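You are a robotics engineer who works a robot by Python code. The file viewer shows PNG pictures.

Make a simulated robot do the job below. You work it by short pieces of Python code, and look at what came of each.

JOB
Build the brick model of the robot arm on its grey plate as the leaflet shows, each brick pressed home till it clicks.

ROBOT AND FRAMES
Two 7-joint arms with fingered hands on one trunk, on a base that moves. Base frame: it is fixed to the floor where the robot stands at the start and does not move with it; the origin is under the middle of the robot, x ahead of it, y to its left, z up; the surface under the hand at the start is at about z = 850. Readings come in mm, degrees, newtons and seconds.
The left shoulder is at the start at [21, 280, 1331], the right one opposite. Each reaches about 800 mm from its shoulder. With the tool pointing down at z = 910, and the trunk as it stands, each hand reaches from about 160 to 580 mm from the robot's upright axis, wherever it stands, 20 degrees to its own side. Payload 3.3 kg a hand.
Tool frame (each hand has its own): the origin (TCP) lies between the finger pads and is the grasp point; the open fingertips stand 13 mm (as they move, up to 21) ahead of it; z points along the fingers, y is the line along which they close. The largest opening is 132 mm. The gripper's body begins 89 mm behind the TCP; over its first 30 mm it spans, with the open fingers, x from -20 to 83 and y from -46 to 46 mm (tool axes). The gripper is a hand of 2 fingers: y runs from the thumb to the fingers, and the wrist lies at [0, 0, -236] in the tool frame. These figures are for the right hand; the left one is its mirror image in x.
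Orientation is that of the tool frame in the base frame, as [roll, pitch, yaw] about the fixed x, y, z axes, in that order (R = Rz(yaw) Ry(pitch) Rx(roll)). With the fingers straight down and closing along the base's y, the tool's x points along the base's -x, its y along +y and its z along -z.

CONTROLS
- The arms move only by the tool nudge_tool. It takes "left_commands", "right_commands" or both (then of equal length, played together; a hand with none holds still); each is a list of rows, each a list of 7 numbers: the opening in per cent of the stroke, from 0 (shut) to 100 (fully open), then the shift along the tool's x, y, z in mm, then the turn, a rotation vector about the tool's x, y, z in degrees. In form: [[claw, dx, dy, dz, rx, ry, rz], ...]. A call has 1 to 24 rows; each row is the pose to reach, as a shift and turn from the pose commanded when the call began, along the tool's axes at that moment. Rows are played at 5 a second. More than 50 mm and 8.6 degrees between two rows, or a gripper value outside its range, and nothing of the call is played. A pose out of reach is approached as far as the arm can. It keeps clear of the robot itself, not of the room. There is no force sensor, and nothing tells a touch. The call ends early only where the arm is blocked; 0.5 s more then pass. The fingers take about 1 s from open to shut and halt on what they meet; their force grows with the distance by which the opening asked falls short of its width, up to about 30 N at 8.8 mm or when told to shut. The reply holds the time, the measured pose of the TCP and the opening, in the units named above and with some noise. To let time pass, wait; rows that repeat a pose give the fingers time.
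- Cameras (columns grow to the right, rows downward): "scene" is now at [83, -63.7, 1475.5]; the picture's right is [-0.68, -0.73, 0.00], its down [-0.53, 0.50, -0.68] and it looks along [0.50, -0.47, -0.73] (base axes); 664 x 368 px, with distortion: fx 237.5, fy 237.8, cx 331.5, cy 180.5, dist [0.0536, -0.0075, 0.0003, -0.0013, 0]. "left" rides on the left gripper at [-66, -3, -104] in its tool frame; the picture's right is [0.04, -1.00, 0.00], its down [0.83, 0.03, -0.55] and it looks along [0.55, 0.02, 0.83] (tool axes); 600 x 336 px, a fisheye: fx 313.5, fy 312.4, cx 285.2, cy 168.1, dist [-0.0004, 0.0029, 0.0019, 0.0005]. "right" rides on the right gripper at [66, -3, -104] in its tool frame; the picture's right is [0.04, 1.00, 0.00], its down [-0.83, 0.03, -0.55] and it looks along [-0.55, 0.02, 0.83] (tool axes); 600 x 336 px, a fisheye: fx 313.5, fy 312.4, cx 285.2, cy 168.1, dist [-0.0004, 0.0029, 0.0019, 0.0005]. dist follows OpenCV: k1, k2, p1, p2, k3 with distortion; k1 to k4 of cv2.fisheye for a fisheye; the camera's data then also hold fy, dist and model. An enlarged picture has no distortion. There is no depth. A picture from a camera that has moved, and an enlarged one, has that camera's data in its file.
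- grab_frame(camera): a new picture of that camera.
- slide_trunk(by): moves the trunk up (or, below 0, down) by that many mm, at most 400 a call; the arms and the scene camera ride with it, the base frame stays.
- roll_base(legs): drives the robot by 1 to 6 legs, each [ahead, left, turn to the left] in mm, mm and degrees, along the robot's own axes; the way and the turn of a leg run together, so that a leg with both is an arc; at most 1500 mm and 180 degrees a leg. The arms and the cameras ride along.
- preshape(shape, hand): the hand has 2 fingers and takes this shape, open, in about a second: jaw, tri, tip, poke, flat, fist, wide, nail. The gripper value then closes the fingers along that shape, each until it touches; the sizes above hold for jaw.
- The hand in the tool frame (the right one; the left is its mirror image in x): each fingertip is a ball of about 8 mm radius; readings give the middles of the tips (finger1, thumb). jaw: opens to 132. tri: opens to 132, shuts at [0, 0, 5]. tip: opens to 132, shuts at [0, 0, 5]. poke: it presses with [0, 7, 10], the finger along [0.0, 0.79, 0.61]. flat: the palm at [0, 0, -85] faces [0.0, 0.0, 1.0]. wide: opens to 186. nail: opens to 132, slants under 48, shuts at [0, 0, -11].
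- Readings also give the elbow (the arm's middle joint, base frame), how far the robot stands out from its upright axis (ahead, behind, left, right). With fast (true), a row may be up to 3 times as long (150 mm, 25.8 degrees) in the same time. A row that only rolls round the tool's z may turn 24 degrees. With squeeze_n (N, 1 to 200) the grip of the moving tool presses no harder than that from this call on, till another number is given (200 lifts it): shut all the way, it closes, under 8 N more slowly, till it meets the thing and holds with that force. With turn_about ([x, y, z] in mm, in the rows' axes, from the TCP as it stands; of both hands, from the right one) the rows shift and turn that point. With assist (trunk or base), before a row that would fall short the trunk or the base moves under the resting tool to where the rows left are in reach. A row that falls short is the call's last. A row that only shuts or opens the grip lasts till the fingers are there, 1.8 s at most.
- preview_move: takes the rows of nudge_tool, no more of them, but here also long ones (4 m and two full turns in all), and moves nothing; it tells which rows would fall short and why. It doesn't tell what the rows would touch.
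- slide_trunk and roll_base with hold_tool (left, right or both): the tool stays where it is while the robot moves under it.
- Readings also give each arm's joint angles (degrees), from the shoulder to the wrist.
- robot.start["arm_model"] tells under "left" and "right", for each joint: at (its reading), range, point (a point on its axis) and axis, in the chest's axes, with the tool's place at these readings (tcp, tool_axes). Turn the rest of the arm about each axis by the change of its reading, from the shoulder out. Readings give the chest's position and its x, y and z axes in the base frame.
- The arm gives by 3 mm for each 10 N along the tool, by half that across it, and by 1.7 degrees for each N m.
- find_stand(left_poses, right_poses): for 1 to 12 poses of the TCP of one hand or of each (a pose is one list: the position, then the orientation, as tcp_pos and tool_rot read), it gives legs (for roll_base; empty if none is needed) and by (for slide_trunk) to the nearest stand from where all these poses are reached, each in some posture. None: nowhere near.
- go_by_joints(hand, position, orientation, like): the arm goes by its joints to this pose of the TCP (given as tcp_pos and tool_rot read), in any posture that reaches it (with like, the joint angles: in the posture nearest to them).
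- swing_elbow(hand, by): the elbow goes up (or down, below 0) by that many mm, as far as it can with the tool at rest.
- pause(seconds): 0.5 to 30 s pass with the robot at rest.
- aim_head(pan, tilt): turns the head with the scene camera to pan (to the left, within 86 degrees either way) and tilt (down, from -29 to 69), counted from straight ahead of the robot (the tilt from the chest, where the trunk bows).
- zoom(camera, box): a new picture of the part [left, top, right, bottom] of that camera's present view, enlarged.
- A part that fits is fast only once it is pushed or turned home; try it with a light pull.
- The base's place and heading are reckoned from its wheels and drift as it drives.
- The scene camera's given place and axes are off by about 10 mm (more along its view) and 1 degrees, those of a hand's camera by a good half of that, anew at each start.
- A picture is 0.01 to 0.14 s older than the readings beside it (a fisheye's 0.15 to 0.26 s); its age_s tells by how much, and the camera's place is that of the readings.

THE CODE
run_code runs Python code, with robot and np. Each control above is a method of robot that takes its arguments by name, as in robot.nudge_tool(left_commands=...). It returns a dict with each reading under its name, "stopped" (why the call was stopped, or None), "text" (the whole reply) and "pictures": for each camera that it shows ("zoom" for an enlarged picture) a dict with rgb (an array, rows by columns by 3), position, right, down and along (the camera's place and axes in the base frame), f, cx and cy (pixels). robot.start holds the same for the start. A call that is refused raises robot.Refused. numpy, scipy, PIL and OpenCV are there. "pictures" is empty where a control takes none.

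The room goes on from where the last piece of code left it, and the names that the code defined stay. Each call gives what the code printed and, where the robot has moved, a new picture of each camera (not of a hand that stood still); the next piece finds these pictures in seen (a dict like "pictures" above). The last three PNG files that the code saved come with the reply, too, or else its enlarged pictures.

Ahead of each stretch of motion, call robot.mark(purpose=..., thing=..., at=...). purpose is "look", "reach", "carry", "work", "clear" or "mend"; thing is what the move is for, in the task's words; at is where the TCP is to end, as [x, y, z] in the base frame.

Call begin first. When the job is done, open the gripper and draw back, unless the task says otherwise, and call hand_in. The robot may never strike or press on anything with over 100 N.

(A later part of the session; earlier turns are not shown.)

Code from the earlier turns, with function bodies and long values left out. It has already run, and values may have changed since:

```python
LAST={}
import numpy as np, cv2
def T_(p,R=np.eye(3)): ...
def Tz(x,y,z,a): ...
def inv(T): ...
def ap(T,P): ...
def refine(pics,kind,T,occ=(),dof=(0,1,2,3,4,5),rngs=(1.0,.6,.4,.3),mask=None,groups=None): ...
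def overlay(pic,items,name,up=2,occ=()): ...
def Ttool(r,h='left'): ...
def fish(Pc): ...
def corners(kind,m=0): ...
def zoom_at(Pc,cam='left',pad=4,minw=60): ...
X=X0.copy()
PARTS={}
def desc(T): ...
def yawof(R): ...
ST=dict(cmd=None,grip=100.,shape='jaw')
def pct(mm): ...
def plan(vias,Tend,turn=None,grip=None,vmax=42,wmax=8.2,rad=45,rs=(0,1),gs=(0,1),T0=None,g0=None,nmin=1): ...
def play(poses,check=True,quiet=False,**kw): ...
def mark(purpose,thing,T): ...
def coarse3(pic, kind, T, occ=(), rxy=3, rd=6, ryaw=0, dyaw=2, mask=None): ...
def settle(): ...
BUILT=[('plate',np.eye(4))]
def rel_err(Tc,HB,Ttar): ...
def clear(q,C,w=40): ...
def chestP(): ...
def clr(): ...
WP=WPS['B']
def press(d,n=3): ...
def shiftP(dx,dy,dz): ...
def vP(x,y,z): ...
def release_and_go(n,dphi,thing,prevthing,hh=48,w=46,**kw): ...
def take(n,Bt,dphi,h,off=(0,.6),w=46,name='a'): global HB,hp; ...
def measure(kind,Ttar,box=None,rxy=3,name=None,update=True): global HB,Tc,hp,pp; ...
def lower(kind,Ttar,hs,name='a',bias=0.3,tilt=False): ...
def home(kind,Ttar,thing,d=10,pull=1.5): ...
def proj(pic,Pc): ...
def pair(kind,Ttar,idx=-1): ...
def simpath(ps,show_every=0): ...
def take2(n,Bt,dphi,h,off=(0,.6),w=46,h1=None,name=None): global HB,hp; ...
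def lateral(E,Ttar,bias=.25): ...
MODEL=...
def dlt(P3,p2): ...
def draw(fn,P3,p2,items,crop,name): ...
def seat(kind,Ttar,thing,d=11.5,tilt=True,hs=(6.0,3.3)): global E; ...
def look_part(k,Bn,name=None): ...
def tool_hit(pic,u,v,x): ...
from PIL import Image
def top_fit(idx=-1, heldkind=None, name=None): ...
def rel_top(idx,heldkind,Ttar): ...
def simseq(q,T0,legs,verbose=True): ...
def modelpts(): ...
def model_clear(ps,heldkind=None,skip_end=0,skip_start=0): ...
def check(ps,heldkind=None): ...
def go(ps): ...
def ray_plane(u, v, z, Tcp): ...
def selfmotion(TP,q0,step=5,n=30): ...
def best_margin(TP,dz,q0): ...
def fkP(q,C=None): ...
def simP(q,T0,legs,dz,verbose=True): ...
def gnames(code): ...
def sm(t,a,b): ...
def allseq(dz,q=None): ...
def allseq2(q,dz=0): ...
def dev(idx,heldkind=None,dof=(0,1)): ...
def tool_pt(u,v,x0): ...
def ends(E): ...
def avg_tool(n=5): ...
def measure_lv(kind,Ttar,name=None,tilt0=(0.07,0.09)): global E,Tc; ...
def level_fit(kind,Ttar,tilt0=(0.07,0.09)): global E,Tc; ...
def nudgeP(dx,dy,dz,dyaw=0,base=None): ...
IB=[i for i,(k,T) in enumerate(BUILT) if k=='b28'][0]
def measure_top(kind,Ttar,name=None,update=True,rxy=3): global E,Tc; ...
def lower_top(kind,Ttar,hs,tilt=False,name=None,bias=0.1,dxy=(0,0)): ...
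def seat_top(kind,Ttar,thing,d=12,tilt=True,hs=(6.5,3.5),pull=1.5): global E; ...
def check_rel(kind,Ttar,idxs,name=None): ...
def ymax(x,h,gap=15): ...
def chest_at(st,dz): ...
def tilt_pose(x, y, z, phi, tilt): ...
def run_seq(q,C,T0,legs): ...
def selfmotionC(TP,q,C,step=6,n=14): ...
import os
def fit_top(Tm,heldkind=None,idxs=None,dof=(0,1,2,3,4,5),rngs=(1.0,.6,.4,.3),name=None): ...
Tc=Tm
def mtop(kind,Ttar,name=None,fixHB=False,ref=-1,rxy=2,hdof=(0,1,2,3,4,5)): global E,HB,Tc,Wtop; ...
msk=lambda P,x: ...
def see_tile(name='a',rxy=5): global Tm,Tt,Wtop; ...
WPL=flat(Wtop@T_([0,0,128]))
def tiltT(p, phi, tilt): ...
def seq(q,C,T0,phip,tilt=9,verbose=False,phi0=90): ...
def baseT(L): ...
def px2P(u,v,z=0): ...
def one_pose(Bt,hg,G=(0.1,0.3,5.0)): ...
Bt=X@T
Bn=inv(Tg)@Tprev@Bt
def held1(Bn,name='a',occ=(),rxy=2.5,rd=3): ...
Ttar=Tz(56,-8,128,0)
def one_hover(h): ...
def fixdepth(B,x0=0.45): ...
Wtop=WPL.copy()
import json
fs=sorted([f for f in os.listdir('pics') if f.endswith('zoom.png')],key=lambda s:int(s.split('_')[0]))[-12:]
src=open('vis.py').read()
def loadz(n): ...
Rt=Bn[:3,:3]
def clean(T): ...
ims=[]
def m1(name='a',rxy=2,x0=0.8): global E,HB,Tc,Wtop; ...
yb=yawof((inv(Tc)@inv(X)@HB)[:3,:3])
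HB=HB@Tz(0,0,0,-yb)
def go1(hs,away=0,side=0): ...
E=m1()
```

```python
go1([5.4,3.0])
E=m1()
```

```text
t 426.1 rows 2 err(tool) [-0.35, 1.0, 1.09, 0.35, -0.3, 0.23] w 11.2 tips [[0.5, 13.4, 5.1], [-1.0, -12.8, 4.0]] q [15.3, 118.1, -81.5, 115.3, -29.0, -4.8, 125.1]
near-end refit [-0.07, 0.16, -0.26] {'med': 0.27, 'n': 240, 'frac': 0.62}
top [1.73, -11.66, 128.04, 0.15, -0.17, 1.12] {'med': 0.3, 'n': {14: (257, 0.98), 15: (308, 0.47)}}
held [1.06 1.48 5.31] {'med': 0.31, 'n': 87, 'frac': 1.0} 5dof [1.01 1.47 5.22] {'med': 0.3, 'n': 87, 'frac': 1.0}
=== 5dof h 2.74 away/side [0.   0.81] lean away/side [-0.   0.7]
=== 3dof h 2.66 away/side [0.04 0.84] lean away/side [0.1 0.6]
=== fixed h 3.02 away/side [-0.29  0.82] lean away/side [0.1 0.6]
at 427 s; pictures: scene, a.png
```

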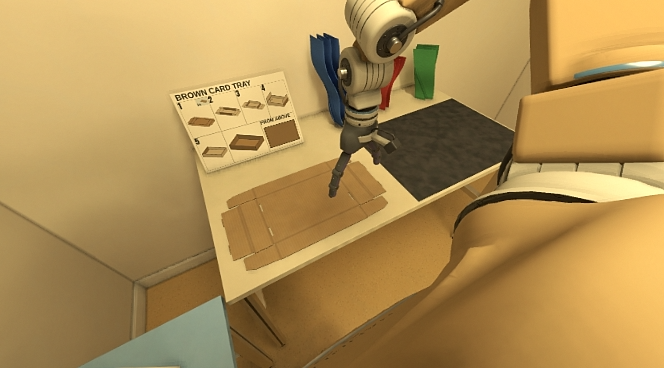

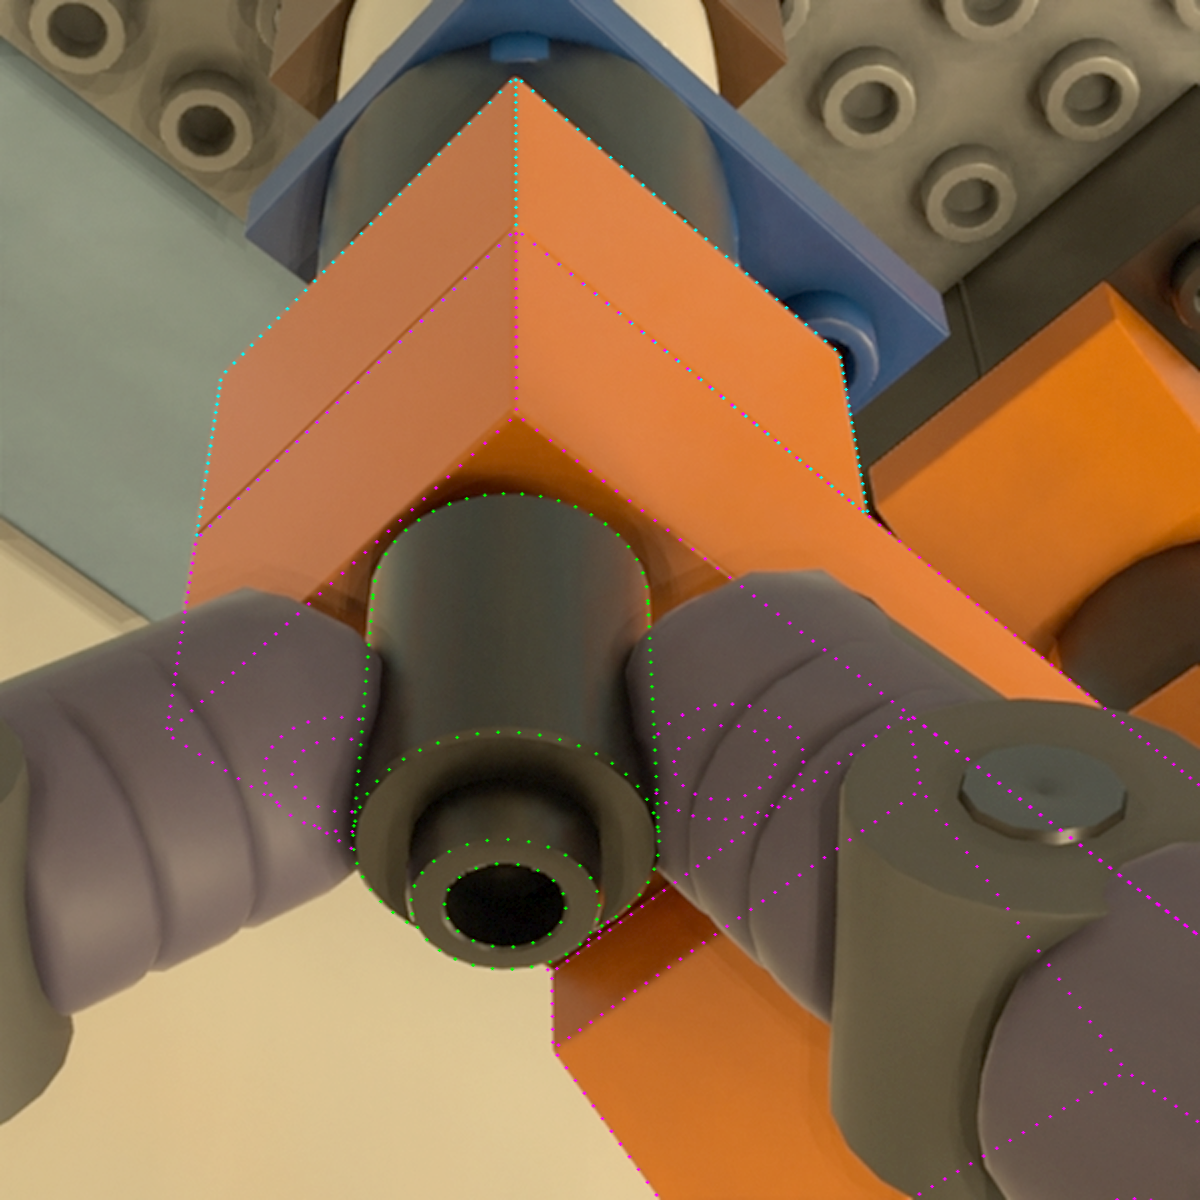

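```python
go1([3.1,1.8],away=-0.1,side=0.1)
E=m1()
```

```text
t 427.1 rows 2 err(tool) [0.39, 0.11, 0.5, 0.35, -0.2, 0.23] w 11.2 tips [[0.5, 13.4, 5.1], [-1.0, -12.8, 4.0]] q [15.3, 118.1, -81.8, 115.3, -28.8, -4.8, 125.0]
near-end refit [0.03, -0.08, 0.3] {'med': 0.19, 'n': 238, 'frac': 0.57}
top [1.2, -12.33, 127.99, 0.27, 0.05, 1.14] {'med': 0.33, 'n': {14: (258, 0.99), 15: (318, 0.49)}}
held [0.9  1.45 5.09] {'med': 0.26, 'n': 87, 'frac': 1.0} 5dof [1.05 1.46 5.33] {'med': 0.24, 'n': 87, 'frac': 1.0}
=== 5dof h 2.23 away/side [0.97 0.03] lean away/side [0.5 0.7]
=== 3dof h 2.44 away/side [0.84 0.06] lean away/side [0.2 0.5]
=== fixed h 2.58 away/side [0.71 0.05] lean away/side [0.2 0.5]
at 428 s; pictures: scene, a.png
```

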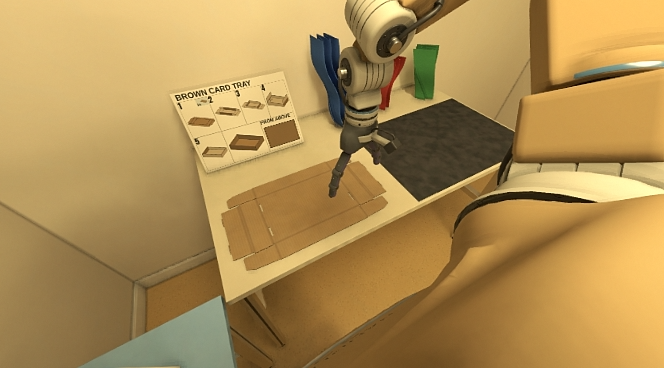

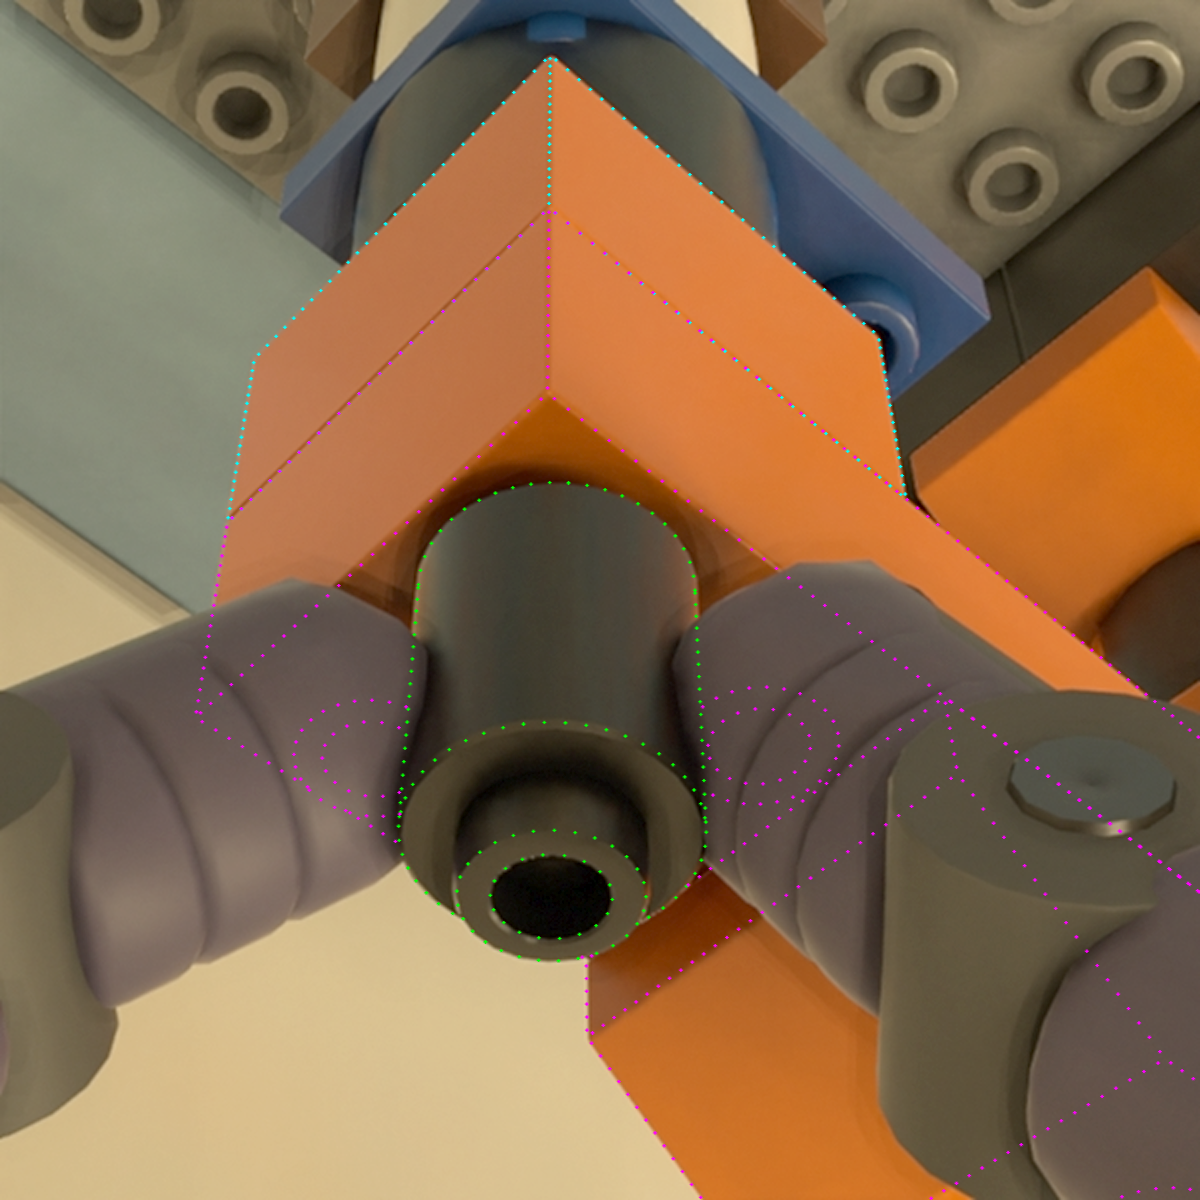

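```python
mark('work','black round 1x1 brick',one_hover(0))
press(7.5)
E=m1()
```

```text
t 428.6 rows 3 err(tool) [0.73, 0.38, -1.88, 0.14, -0.2, 0.33] w 11.4 tips [[0.5, 13.4, 5.1], [-1.0, -12.8, 4.0]] q [15.2, 117.1, -82.3, 114.8, -28.3, -5.6, 124.9]
near-end refit [-0.44, 0.28, -0.47] {'med': 0.26, 'n': 278, 'frac': 0.63}
top [1.88, -12.05, 127.66, 0.17, 0.34, 1.2] {'med': 0.36, 'n': {14: (259, 0.99), 15: (341, 0.48)}}
held [1.13 1.59 4.5 ] {'med': 0.35, 'n': 86, 'frac': 0.99} 5dof [1.18 1.63 4.58] {'med': 0.3, 'n': 87, 'frac': 1.0}
=== 5dof h -1.21 away/side [ 1.06 -0.18] lean away/side [ 0.5 -0.3]
=== 3dof h -1.15 away/side [ 1.02 -0.32] lean away/side [0.4 0.1]
=== fixed h -0.69 away/side [ 0.6  -0.34] lean away/side [0.4 0.1]
at 429 s; pictures: scene, left, a.png
```

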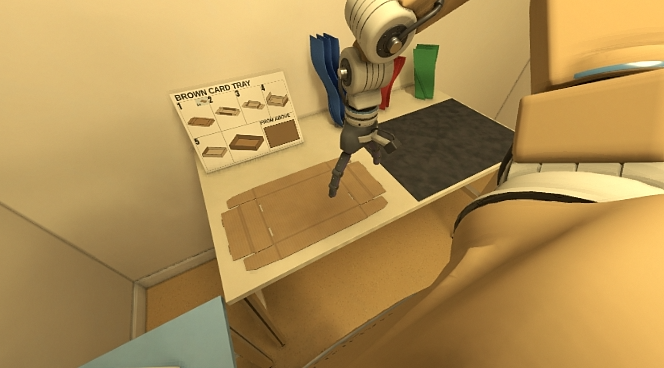

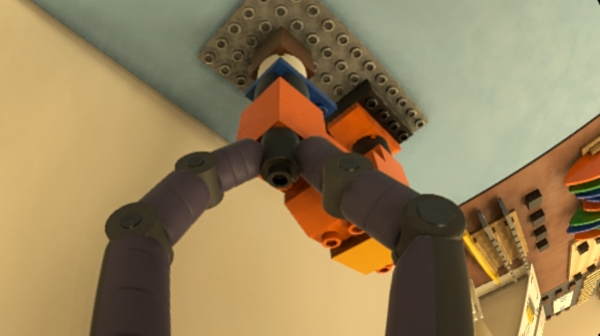

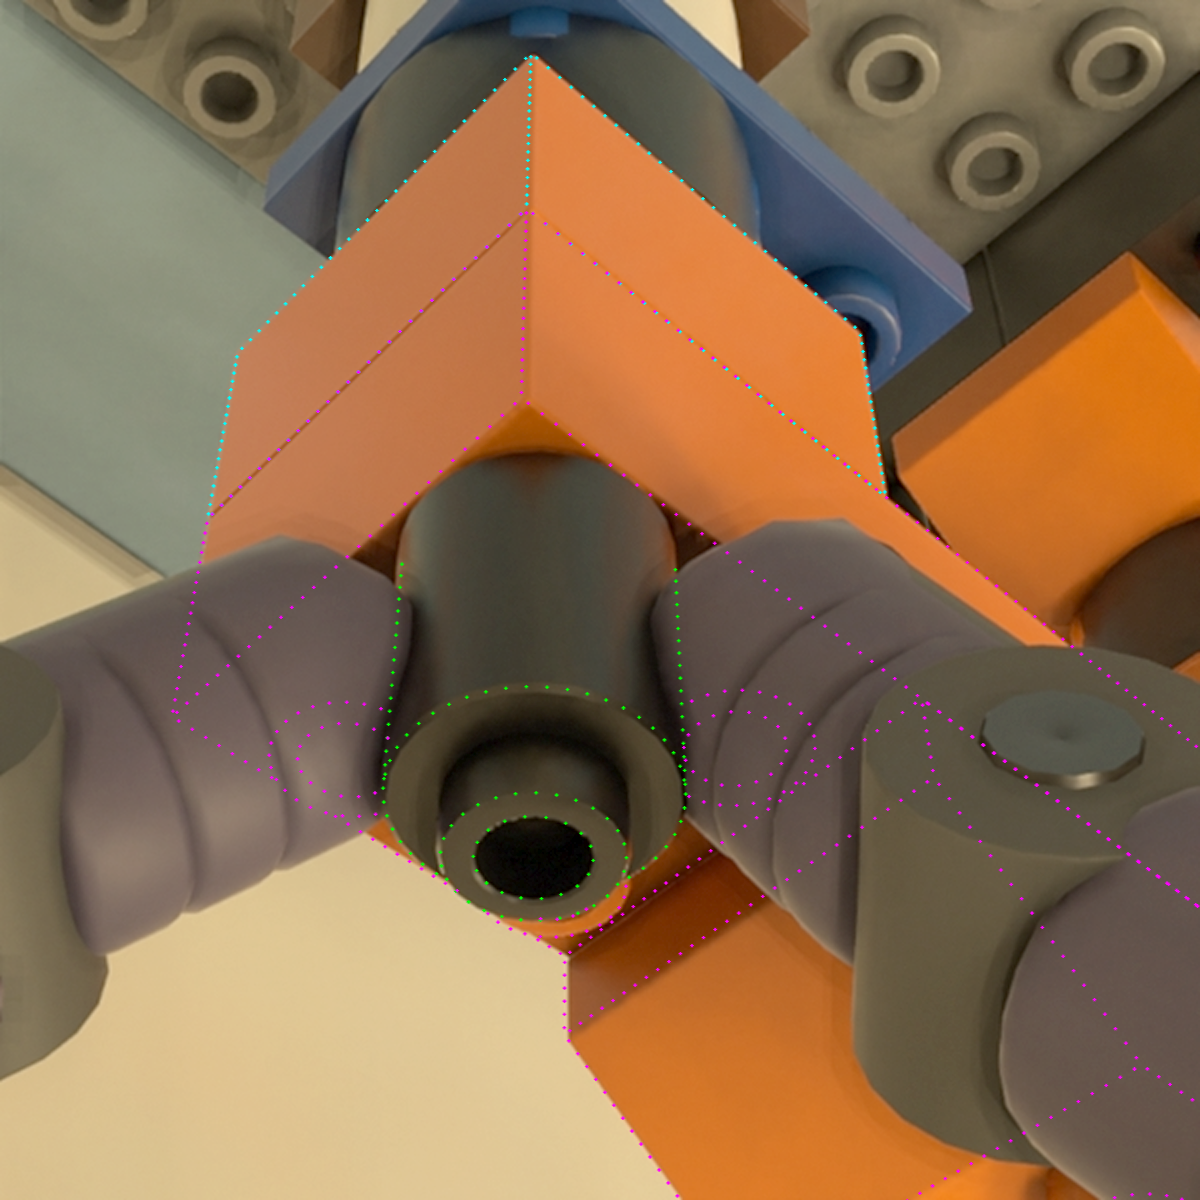

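```python
press(-6.6,2)
E=m1()
z=zoom_at(ap(Tc@Ttar,np.array([[x,y,zz] for x in (-10,10) for y in (-10,10) for zz in (-3,8)],float)),minw=50); Image.fromarray((255*(z['rgb']/255.)**.7).astype(np.uint8)).resize((1200,1200),Image.BICUBIC).save('b.png')
```

```text
t 429.8 rows 2 err(tool) [0.03, -0.2, 1.35, 0.25, -0.3, 0.23] w 10.2 tips [[0.5, 13.4, 5.1], [-1.0, -12.8, 4.0]] q [15.3, 117.8, -82.0, 115.2, -28.6, -5.1, 125.0]
near-end refit [-0.2, 0.28, -0.49] {'med': 0.34, 'n': 246, 'frac': 0.61}
top [1.28, -12.49, 128.81, 0.22, -0.77, 1.1] {'med': 0.36, 'n': {14: (259, 0.99), 15: (308, 0.46)}}
held [0.81 1.53 5.24] {'med': 0.29, 'n': 87, 'frac': 1.0} 5dof [0.97 1.54 5.52] {'med': 0.29, 'n': 87, 'frac': 1.0}
=== 5dof h -1.00 away/side [0.7  0.08] lean away/side [0.1 1. ]
=== 3dof h -0.75 away/side [0.56 0.08] lean away/side [-0.3  1. ]
=== fixed h -0.74 away/side [0.55 0.08] lean away/side [-0.3  1. ]
at 430 s; pictures: scene, a.png, b.png
```

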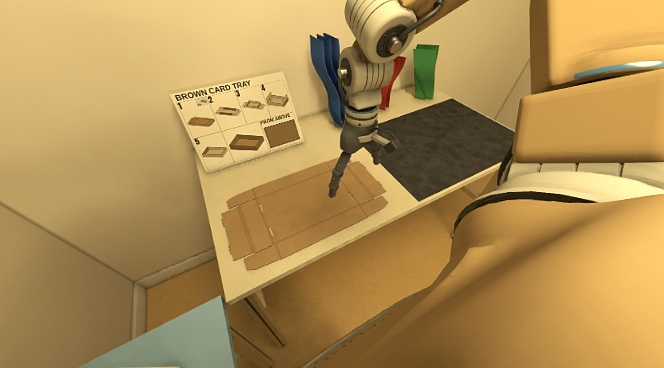

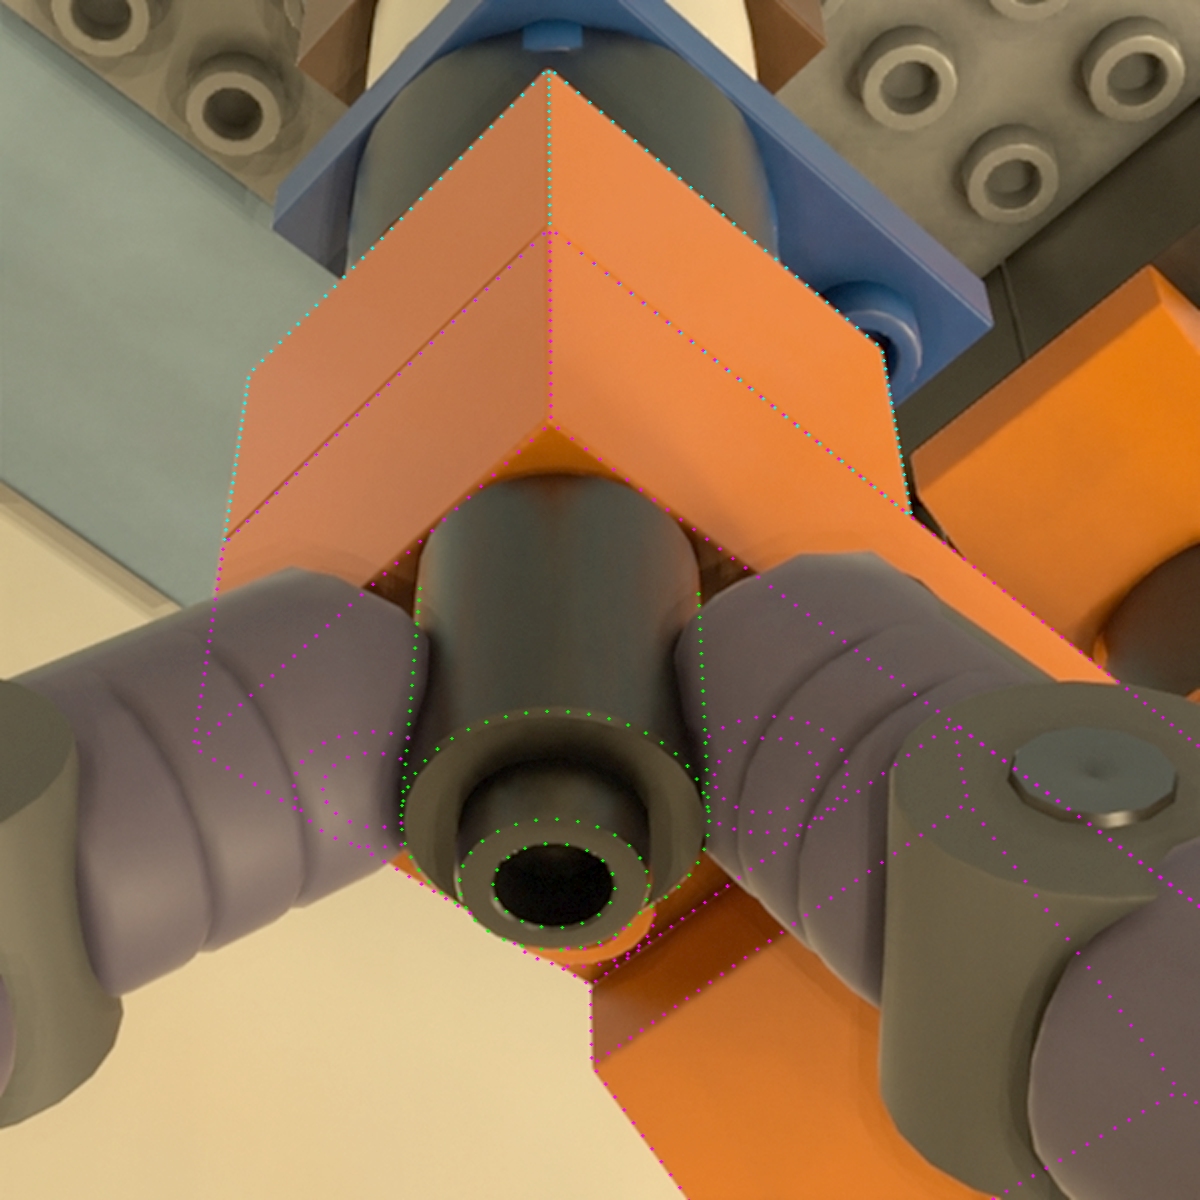

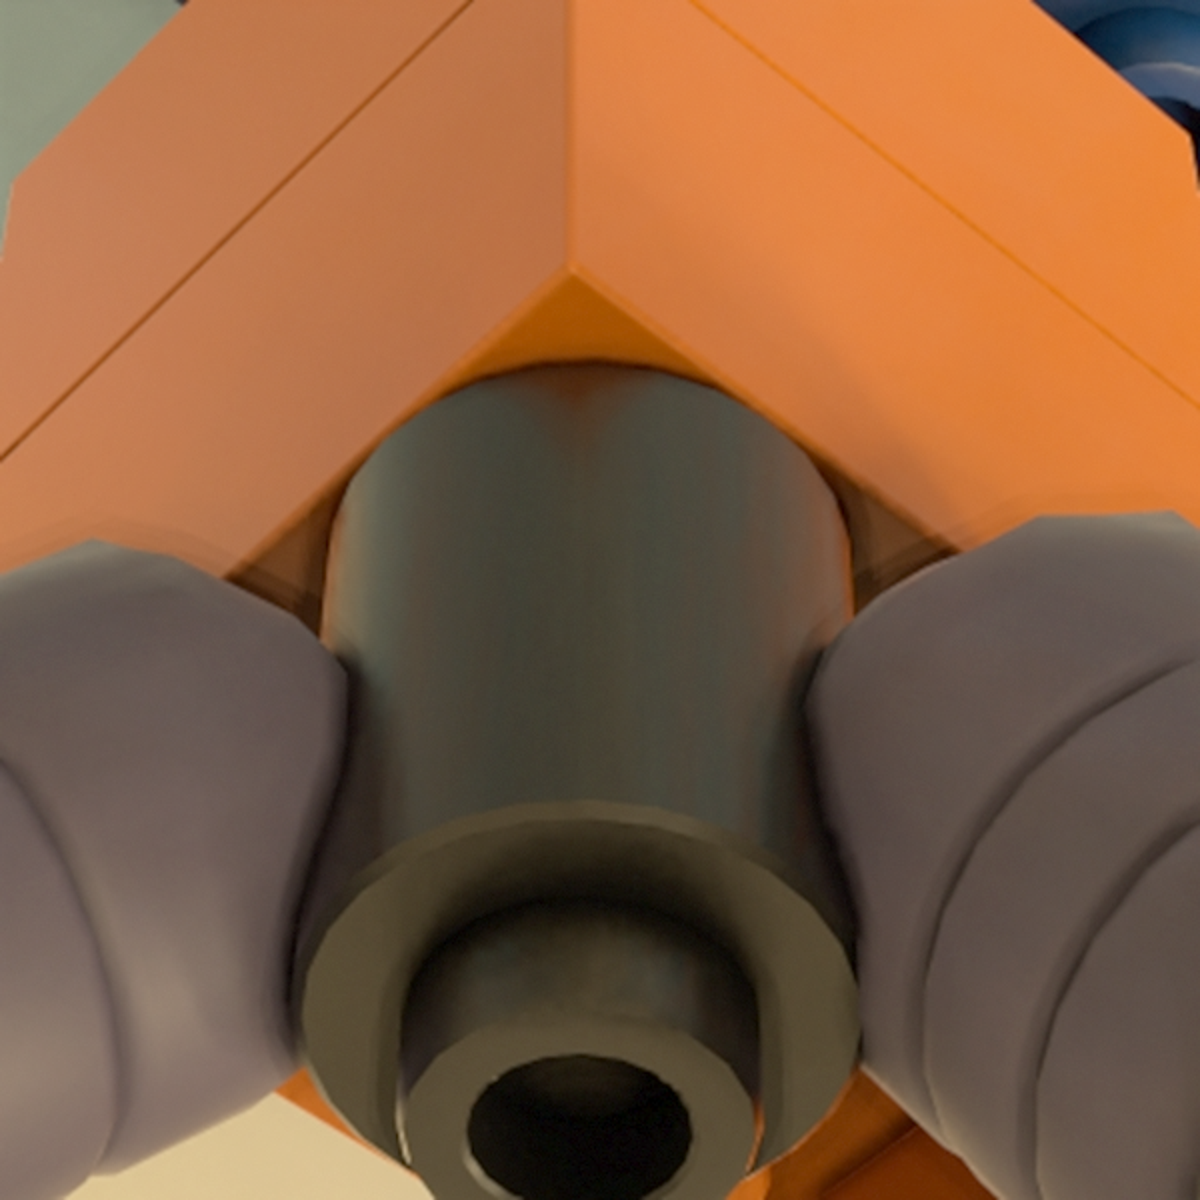

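```python
BUILT.append(('one',Ttar.copy())); PARTS.pop('one')
T1=shiftP(0,0,-2.0); Tend=tiltT([-20,-150,185],90,22)
ps0=[(ST['grip'],T1),(pct(30),T1)]
p1=(inv(WP)@T1)[:3,3]
ps1=plan([vP(p1[0],p1[1],188),vP(0,-45,200),vP(-20,-100,198)],Tend,T0=T1,g0=pct(30),grip=100,gs=(.35,1),rs=(.25,1),rad=25,vmax=34)
ps=ps0+ps1; check(ps); o=simpath(ps); C=chestP()
for (g,T),(q,e) in zip(ps,o): print(round(g*1.32),np.round((inv(WP)@T)[:3,3]).tolist(),q.round().astype(int).tolist(),clear(q,C,g*1.32))
```

```text
rows 12 end q [49, 147, -145, 143, 12, -29, 26] maxerr 9.3 | leaflet cam 33 |  wall f1 77 | left hand would fall short: row 12 (row 12: joint 2, 4 at its end (1 is at the shoulder); short by 9.0 mm and 6.0 degrees; the last pose is in reach with the trunk moved by 50.0 mm; with assist the robot looks for a place from which the rows are in reach)
model clearance: f1b -7, f2b 0, f2b 0, f1b 11, f1b 24, f2b 30, f1b 33, f1b 42, f1b 58, f1b 80, f1b 99, f1b 113
0 [58.0, -21.0, 145.0] [15, 117, -81, 116, -30, -6, 126] leaflet cam 45, wall f1 77
30 [58.0, -21.0, 145.0] [15, 117, -81, 116, -30, -6, 126] leaflet cam 45, wall f1 77
30 [58.0, -21.0, 155.0] [15, 119, -80, 117, -30, -5, 126] leaflet cam 41, wall f1 77
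30 [56.0, -22.0, 175.0] [16, 123, -79, 119, -31, -3, 126] leaflet cam 35, wall f1 77
30 [40.0, -29.0, 191.0] [17, 128, -84, 123, -28, -4, 121] leaflet cam 33, wall f1 87
38 [17.0, -38.0, 196.0] [19, 132, -92, 126, -21, -8, 111] leaflet cam 44, wall f1 102
54 [-1.0, -55.0, 199.0] [22, 135, -101, 130, -15, -13, 99] leaflet cam 65, wall f1 124
69 [-12.0, -77.0, 199.0] [26, 137, -109, 135, -9, -18, 87] leaflet cam 85, wall f1b 149
85 [-18.0, -101.0, 196.0] [31, 139, -119, 139, -3, -24, 72] leaflet f1 94, wall f1b 174
101 [-20.0, -126.0, 191.0] [39, 142, -130, 143, 2, -30, 56] leaflet f1 84, wall f1b 202
116 [-20.0, -142.0, 187.0] [47, 147, -137, 143, 3, -29, 41] leaflet f1b 78, wall f1b 221
132 [-20.0, -150.0, 185.0] [49, 147, -145, 143, 12, -29, 26] leaflet f1b 65, wall f2b 234
at 430 s; pictures: scene
```

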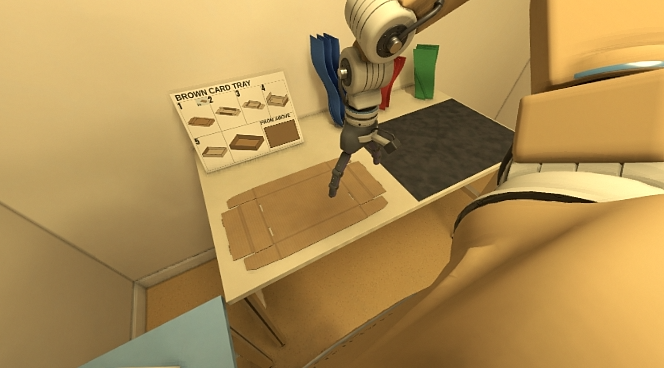

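```python
Tend=tiltT([-35,-150,140],85,10)
ps1=plan([vP(p1[0],p1[1],186),vP(5,-60,192),vP(-25,-115,175)],Tend,T0=T1,g0=pct(30),grip=100,gs=(.35,1),rs=(.25,1),rad=25,vmax=34)
ps=[(ST['grip'],T1),(pct(34),T1)]+[(max(g,pct(34)),T) for g,T in ps1]; check(ps); o=simpath(ps); C=chestP()
for (g,T),(q,e) in zip(ps,o): print(round(g*1.32),np.round((inv(WP)@T)[:3,3]).tolist(),q.round().astype(int).tolist(),clear(q,C,g*1.32))
```

```text
rows 11 end q [41, 131, -140, 133, 9, -20, 38] maxerr 0.0 | leaflet cam 30 |  wall f1 77 | every row is in reach
model clearance: f1b -7, f2b 2, f2b 2, f1b 14, f1b 22, f1b 25, f1b 35, f1b 55, f1b 79, f1b 100, f2b 109
0 [58.0, -21.0, 145.0] [15, 117, -81, 116, -30, -6, 126] leaflet cam 45, wall f1 77
34 [58.0, -21.0, 145.0] [15, 117, -81, 116, -30, -6, 126] leaflet cam 45, wall f1 77
34 [58.0, -21.0, 157.0] [15, 120, -80, 117, -31, -5, 126] leaflet cam 40, wall f1 77
34 [53.0, -24.0, 179.0] [16, 124, -80, 120, -31, -3, 126] leaflet cam 33, wall f1 80
34 [32.0, -40.0, 189.0] [17, 129, -87, 124, -25, -5, 117] leaflet cam 30, wall f1 100
45 [9.0, -59.0, 190.0] [20, 132, -96, 128, -18, -8, 104] leaflet cam 51, wall f1 125
62 [-7.0, -82.0, 185.0] [23, 133, -106, 131, -11, -12, 91] leaflet cam 78, wall f1 154
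80 [-20.0, -107.0, 176.0] [27, 133, -116, 134, -5, -16, 76] leaflet hand 97, wall hand 180
97 [-29.0, -130.0, 160.0] [33, 132, -127, 135, 2, -20, 62] leaflet f1 93, wall hand 204
115 [-33.0, -143.0, 147.0] [38, 131, -136, 134, 6, -21, 49] leaflet f1b 87, wall upper 209
132 [-35.0, -150.0, 140.0] [41, 131, -140, 133, 9, -20, 38] leaflet f1b 74, wall upper 212
at 430 s; pictures: scene
```

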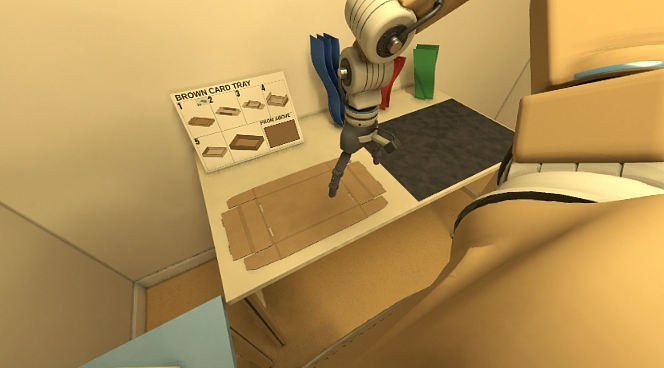

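```python
ps1=plan([vP(p1[0],p1[1],186),vP(0,-48,193),vP(-25,-115,175)],Tend,T0=T1,g0=pct(34),grip=100,gs=(.35,1),rs=(.25,1),rad=25,vmax=34)
ps=[(ST['grip'],T1),(pct(34),T1)]+ps1
mark('clear','black round 1x1 brick',Tend)
play(ps,squeeze_n=200); r=robot.pause(seconds=0.8); LAST.update({k:v for k,v in r.items() if k!='pictures'}); clr()
Tm=inv(Ttool(LAST)@X)@WPL
allc=np.vstack([ap(T,corners(k,3)) for k,T in BUILT]); print(fish(ap(Tm,allc)).min(0),fish(ap(Tm,allc)).max(0))
z=zoom_at(ap(Tm,allc)); Image.fromarray((255*(z['rgb']/255.)**.75).astype(np.uint8)).resize((1200,1200),Image.BICUBIC).save('a.png')
```

```text
t 434.5 rows 11 err(tool) [0.16, -1.54, -0.56, -0.21, -0.2, 0.03] w 131.7 tips [[-0.2, 74.2, 5.5], [-0.2, -75.1, 4.9]] q [40.9, 130.9, -140.9, 131.9, 9.9, -18.3, 38.0]
leaflet f1b 78, wall upper 213 elbow [ -64. -172.  641.]
[159.513404   118.73603193] [369.73912317 331.90484768]
at 435 s; pictures: scene, left, a.png
```

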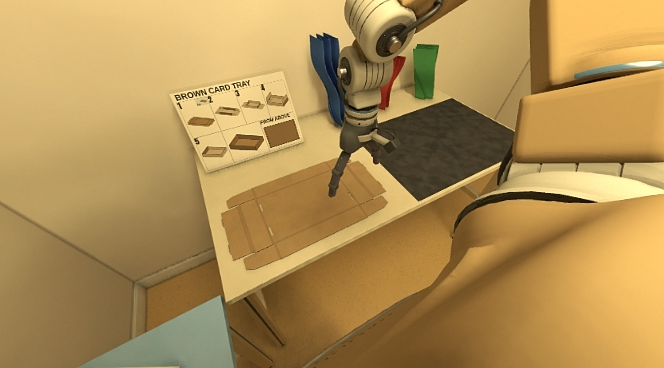

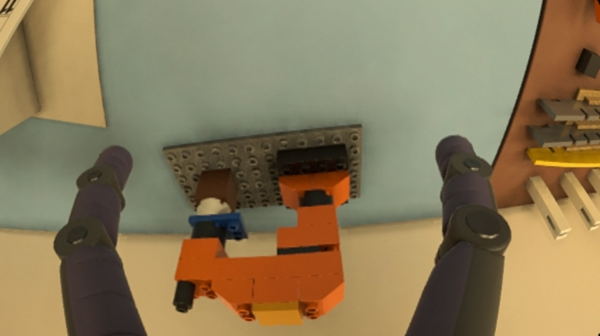

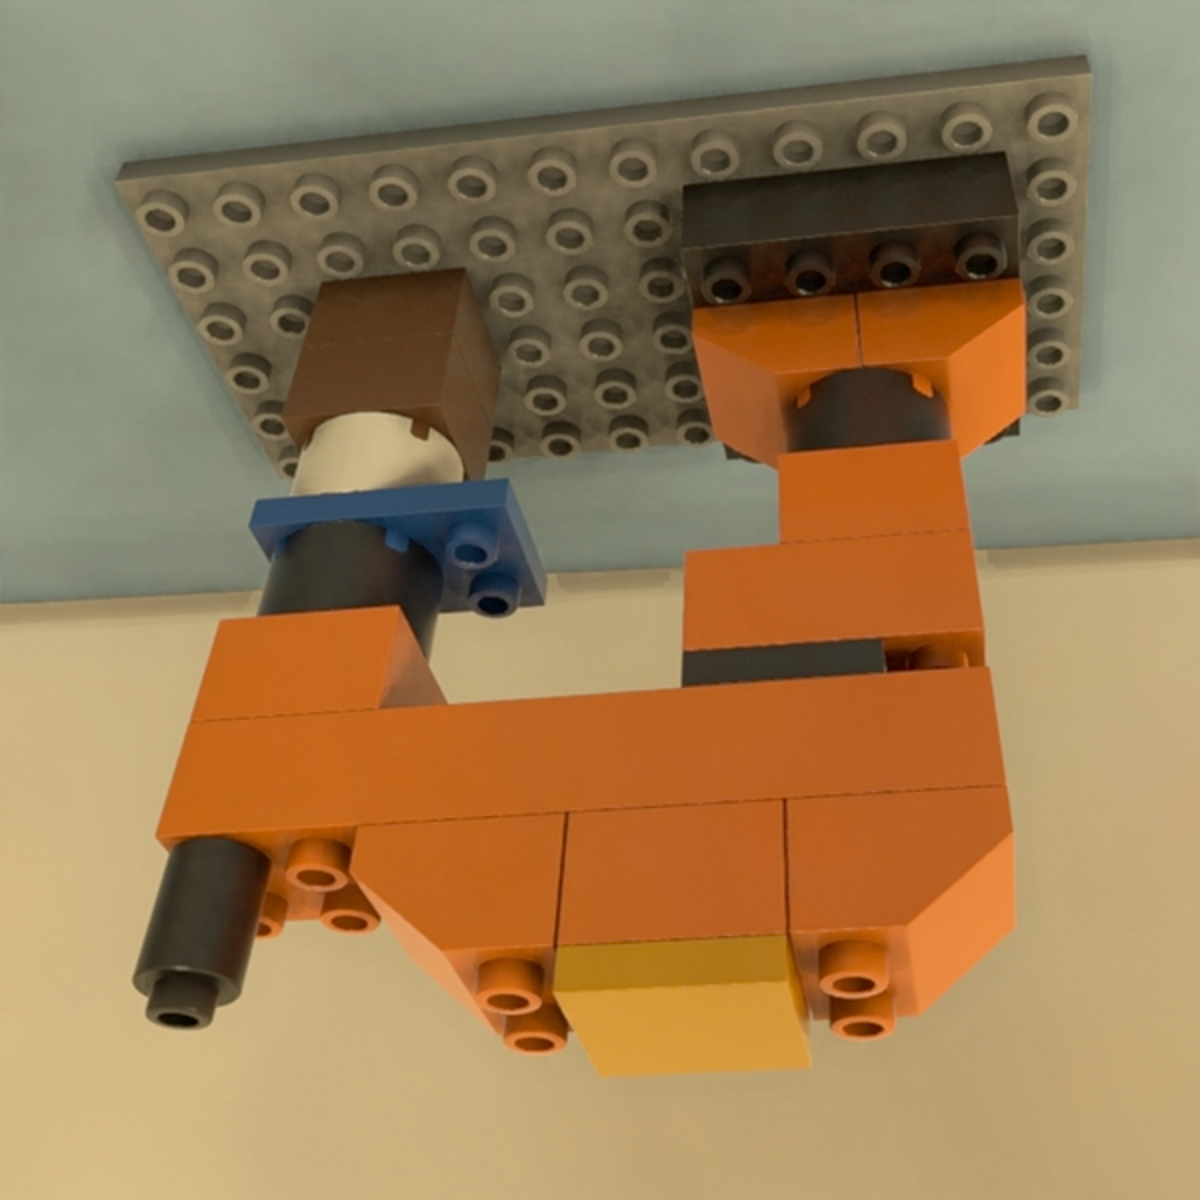

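```python
k,T0=BUILT[IB]; pic=zoom_at(ap(Tm@T0,corners(k,6))); occ=[(k2,Tm@T2) for j,(k2,T2) in enumerate(BUILT) if j>IB]
Tm=coarse3(pic,k,Tm@T0,occ,rxy=5,rd=6)@inv(T0)
Tm,info=fit_top(Tm,None,idxs=[7,14,15,16,17,18,19],rngs=(1.5,1,.6,.4,.3)); print(info)
print('plate in table frame',desc(inv(WP)@Ttool(LAST)@X@Tm))
for i,(k,T0) in enumerate(BUILT):
    T=Tm@T0; occ=[(k2,T_(Tm[:3,2]*(.15 if T2[2,3]>T0[2,3] else -.15))@Tm@T2) for j,(k2,T2) in enumerate(BUILT) if j!=i]
    try:
        p=zoom_at(ap(T,corners(k,3))); T2,i2=refine(p,k,T,occ,dof=(2,),rngs=(1.2,.6,.4)); print(i,k,T0[:3,3].round(1).tolist(),'dz %.2f'%(inv(T)@T2)[2,3],i2)
    except Exception as e: print(i,k,'hidden')
def shot(pts):
    z=zoom_at(ap(Tm,np.array(pts,float))); return np.array(Image.fromarray((255*(z['rgb']/255.)**.7).astype(np.uint8)).resize((900,900),Image.BICUBIC).rotate(180))
bx=lambda x0,x1,z0,z1,y=(-18,0):[[x,yy,zz] for x in (x0,x1) for yy in y for zz in (z0,z1)]
Image.fromarray(np.hstack([shot(bx(-66,6,100,156)),shot(bx(-4,68,100,156))])).save('a.png')
Image.fromarray(np.hstack([shot(bx(-82,-12,4,100,(-34,0))),shot(bx(12,68,4,100))])).save('b.png')
print(len(BUILT),len(MODEL),sorted((k,tuple(T[:3,3].round(1))) for k,T in BUILT)==sorted((m[0],tuple(m[1][:3,3].round(1))) for m in MODEL))
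```

```text
{'med': 0.29, 'n': {7: (225, 0.95), 14: (188, 1.0), 15: (587, 0.97), 16: (432, 0.98), 17: (201, 1.0), 18: (360, 0.92), 19: (296, 1.0)}}
plate in table frame [1.24, -12.4, 1.02, 0.78, 0.04, 0.7]
0 plate [0.0, 0.0, 0.0] dz -1.31 {'med': 0.44, 'n': 1515, 'frac': 0.91}
1 b24 [-48.0, 16.0, 6.4] dz -1.39 {'med': 0.71, 'n': 47, 'frac': 1.0}
2 b24 [-48.0, -16.0, 6.4] dz -0.39 {'med': 0.95, 'n': 440, 'frac': 0.96}
3 slope [-64.0, 0.0, 25.6] dz -0.37 {'med': 0.81, 'n': 176, 'frac': 0.91}
4 slope [-32.0, 0.0, 25.6] dz -0.73 {'med': 0.56, 'n': 183, 'frac': 0.99}
5 round [-48.0, 0.0, 44.8] dz -0.30 {'med': 1.17, 'n': 36, 'frac': 0.97}
6 b22 [-48.0, 0.0, 64.0] dz 0.06 {'med': 0.7, 'n': 149, 'frac': 1.0}
7 b23 [-40.0, 0.0, 83.2] dz 0.00 {'med': 0.37, 'n': 215, 'frac': 1.0}
8 p22 [-32.0, 0.0, 102.4] dz 0.05 {'med': 0.54, 'n': 124, 'frac': 1.0}
9 b22 [48.0, 0.0, 6.4] dz -0.94 {'med': 0.58, 'n': 159, 'frac': 0.93}
10 b22 [48.0, 0.0, 25.6] dz -0.31 {'med': 0.68, 'n': 260, 'frac': 0.97}
11 round [48.0, 0.0, 44.8] dz -0.19 {'med': 0.58, 'n': 93, 'frac': 0.97}
12 p23 [40.0, 0.0, 64.0] dz -0.18 {'med': 0.65, 'n': 421, 'frac': 0.98}
13 round [48.0, 0.0, 70.4] dz -0.19 {'med': 0.9, 'n': 130, 'frac': 0.99}
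14 b22 [48.0, 0.0, 89.6] dz 0.21 {'med': 0.46, 'n': 189, 'frac': 1.0}
15 b28 [0.0, 0.0, 108.8] dz -0.00 {'med': 0.33, 'n': 589, 'frac': 0.98}
16 slope [-48.0, 0.0, 128.0] dz -0.02 {'med': 0.63, 'n': 429, 'frac': 0.97}
17 b22 [-16.0, 0.0, 128.0] dz 0.10 {'med': 0.42, 'n': 201, 'frac': 1.0}
18 slope [16.0, 0.0, 128.0] dz -0.00 {'med': 0.99, 'n': 382, 'frac': 0.97}
19 tile [-16.0, 0.0, 147.2] dz -0.01 {'med': 0.66, 'n': 296, 'frac': 1.0}
20 one [56.0, -8.0, 128.0] dz 0.21 {'med': 0.79, 'n': 207, 'frac': 0.98}
21 21 True
at 435 s; pictures: a.png, b.png
```

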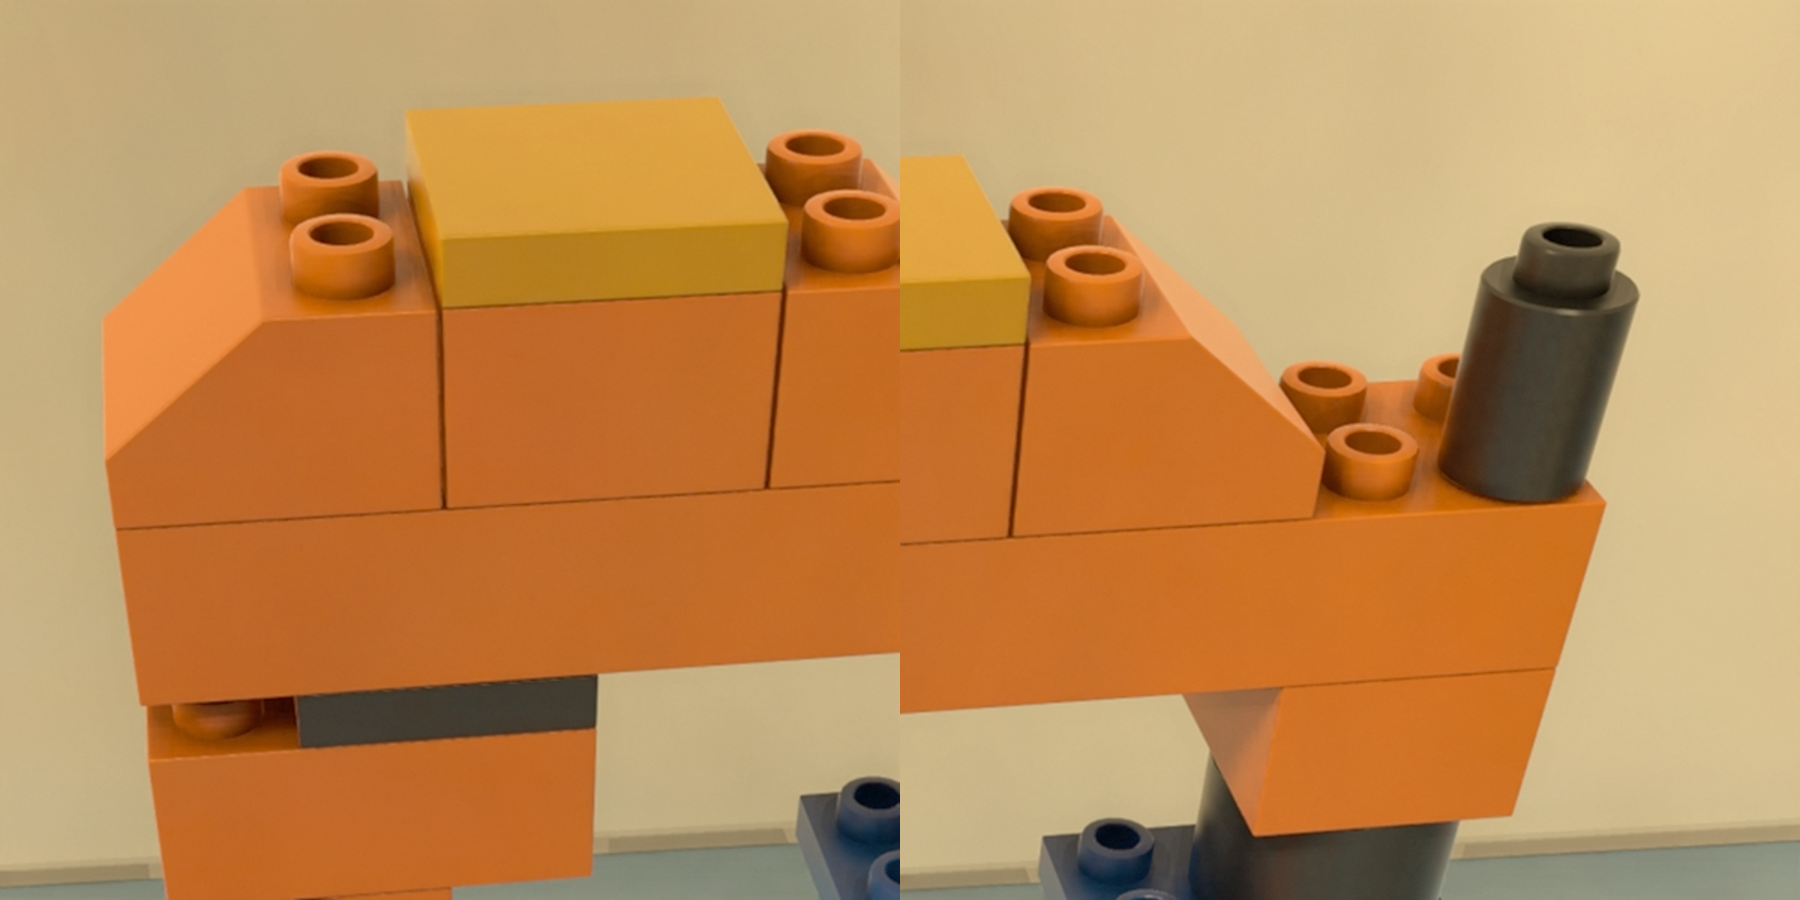

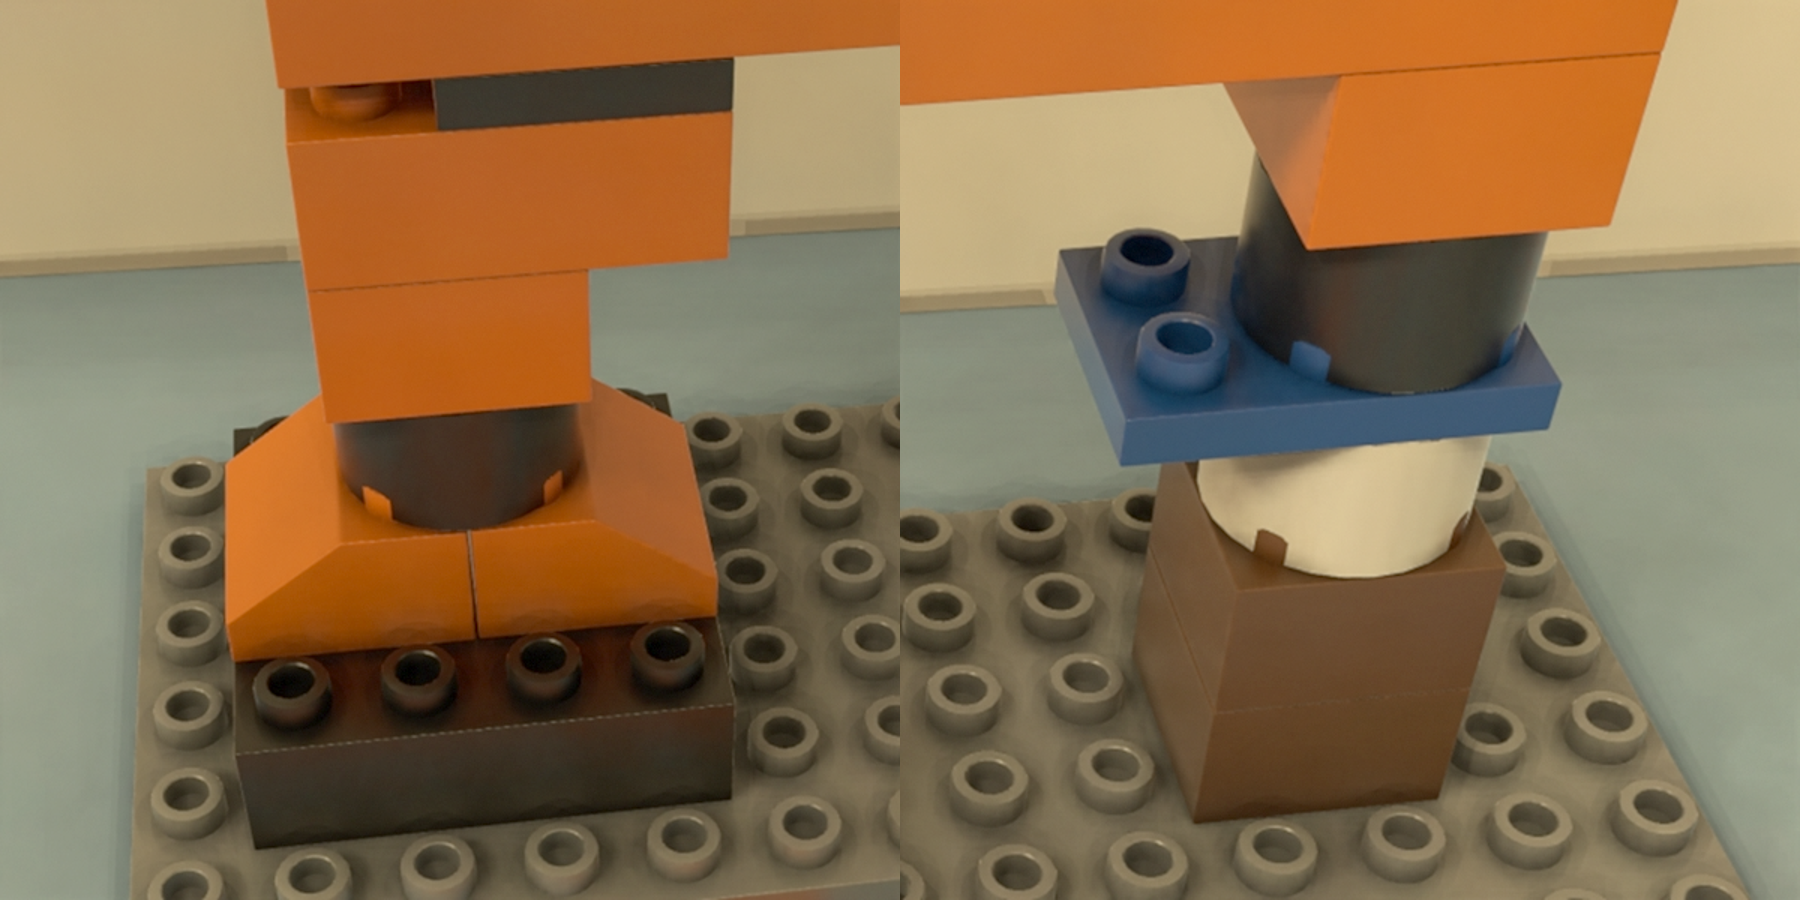

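Request:
hand_in()

```text
Handed in.
```

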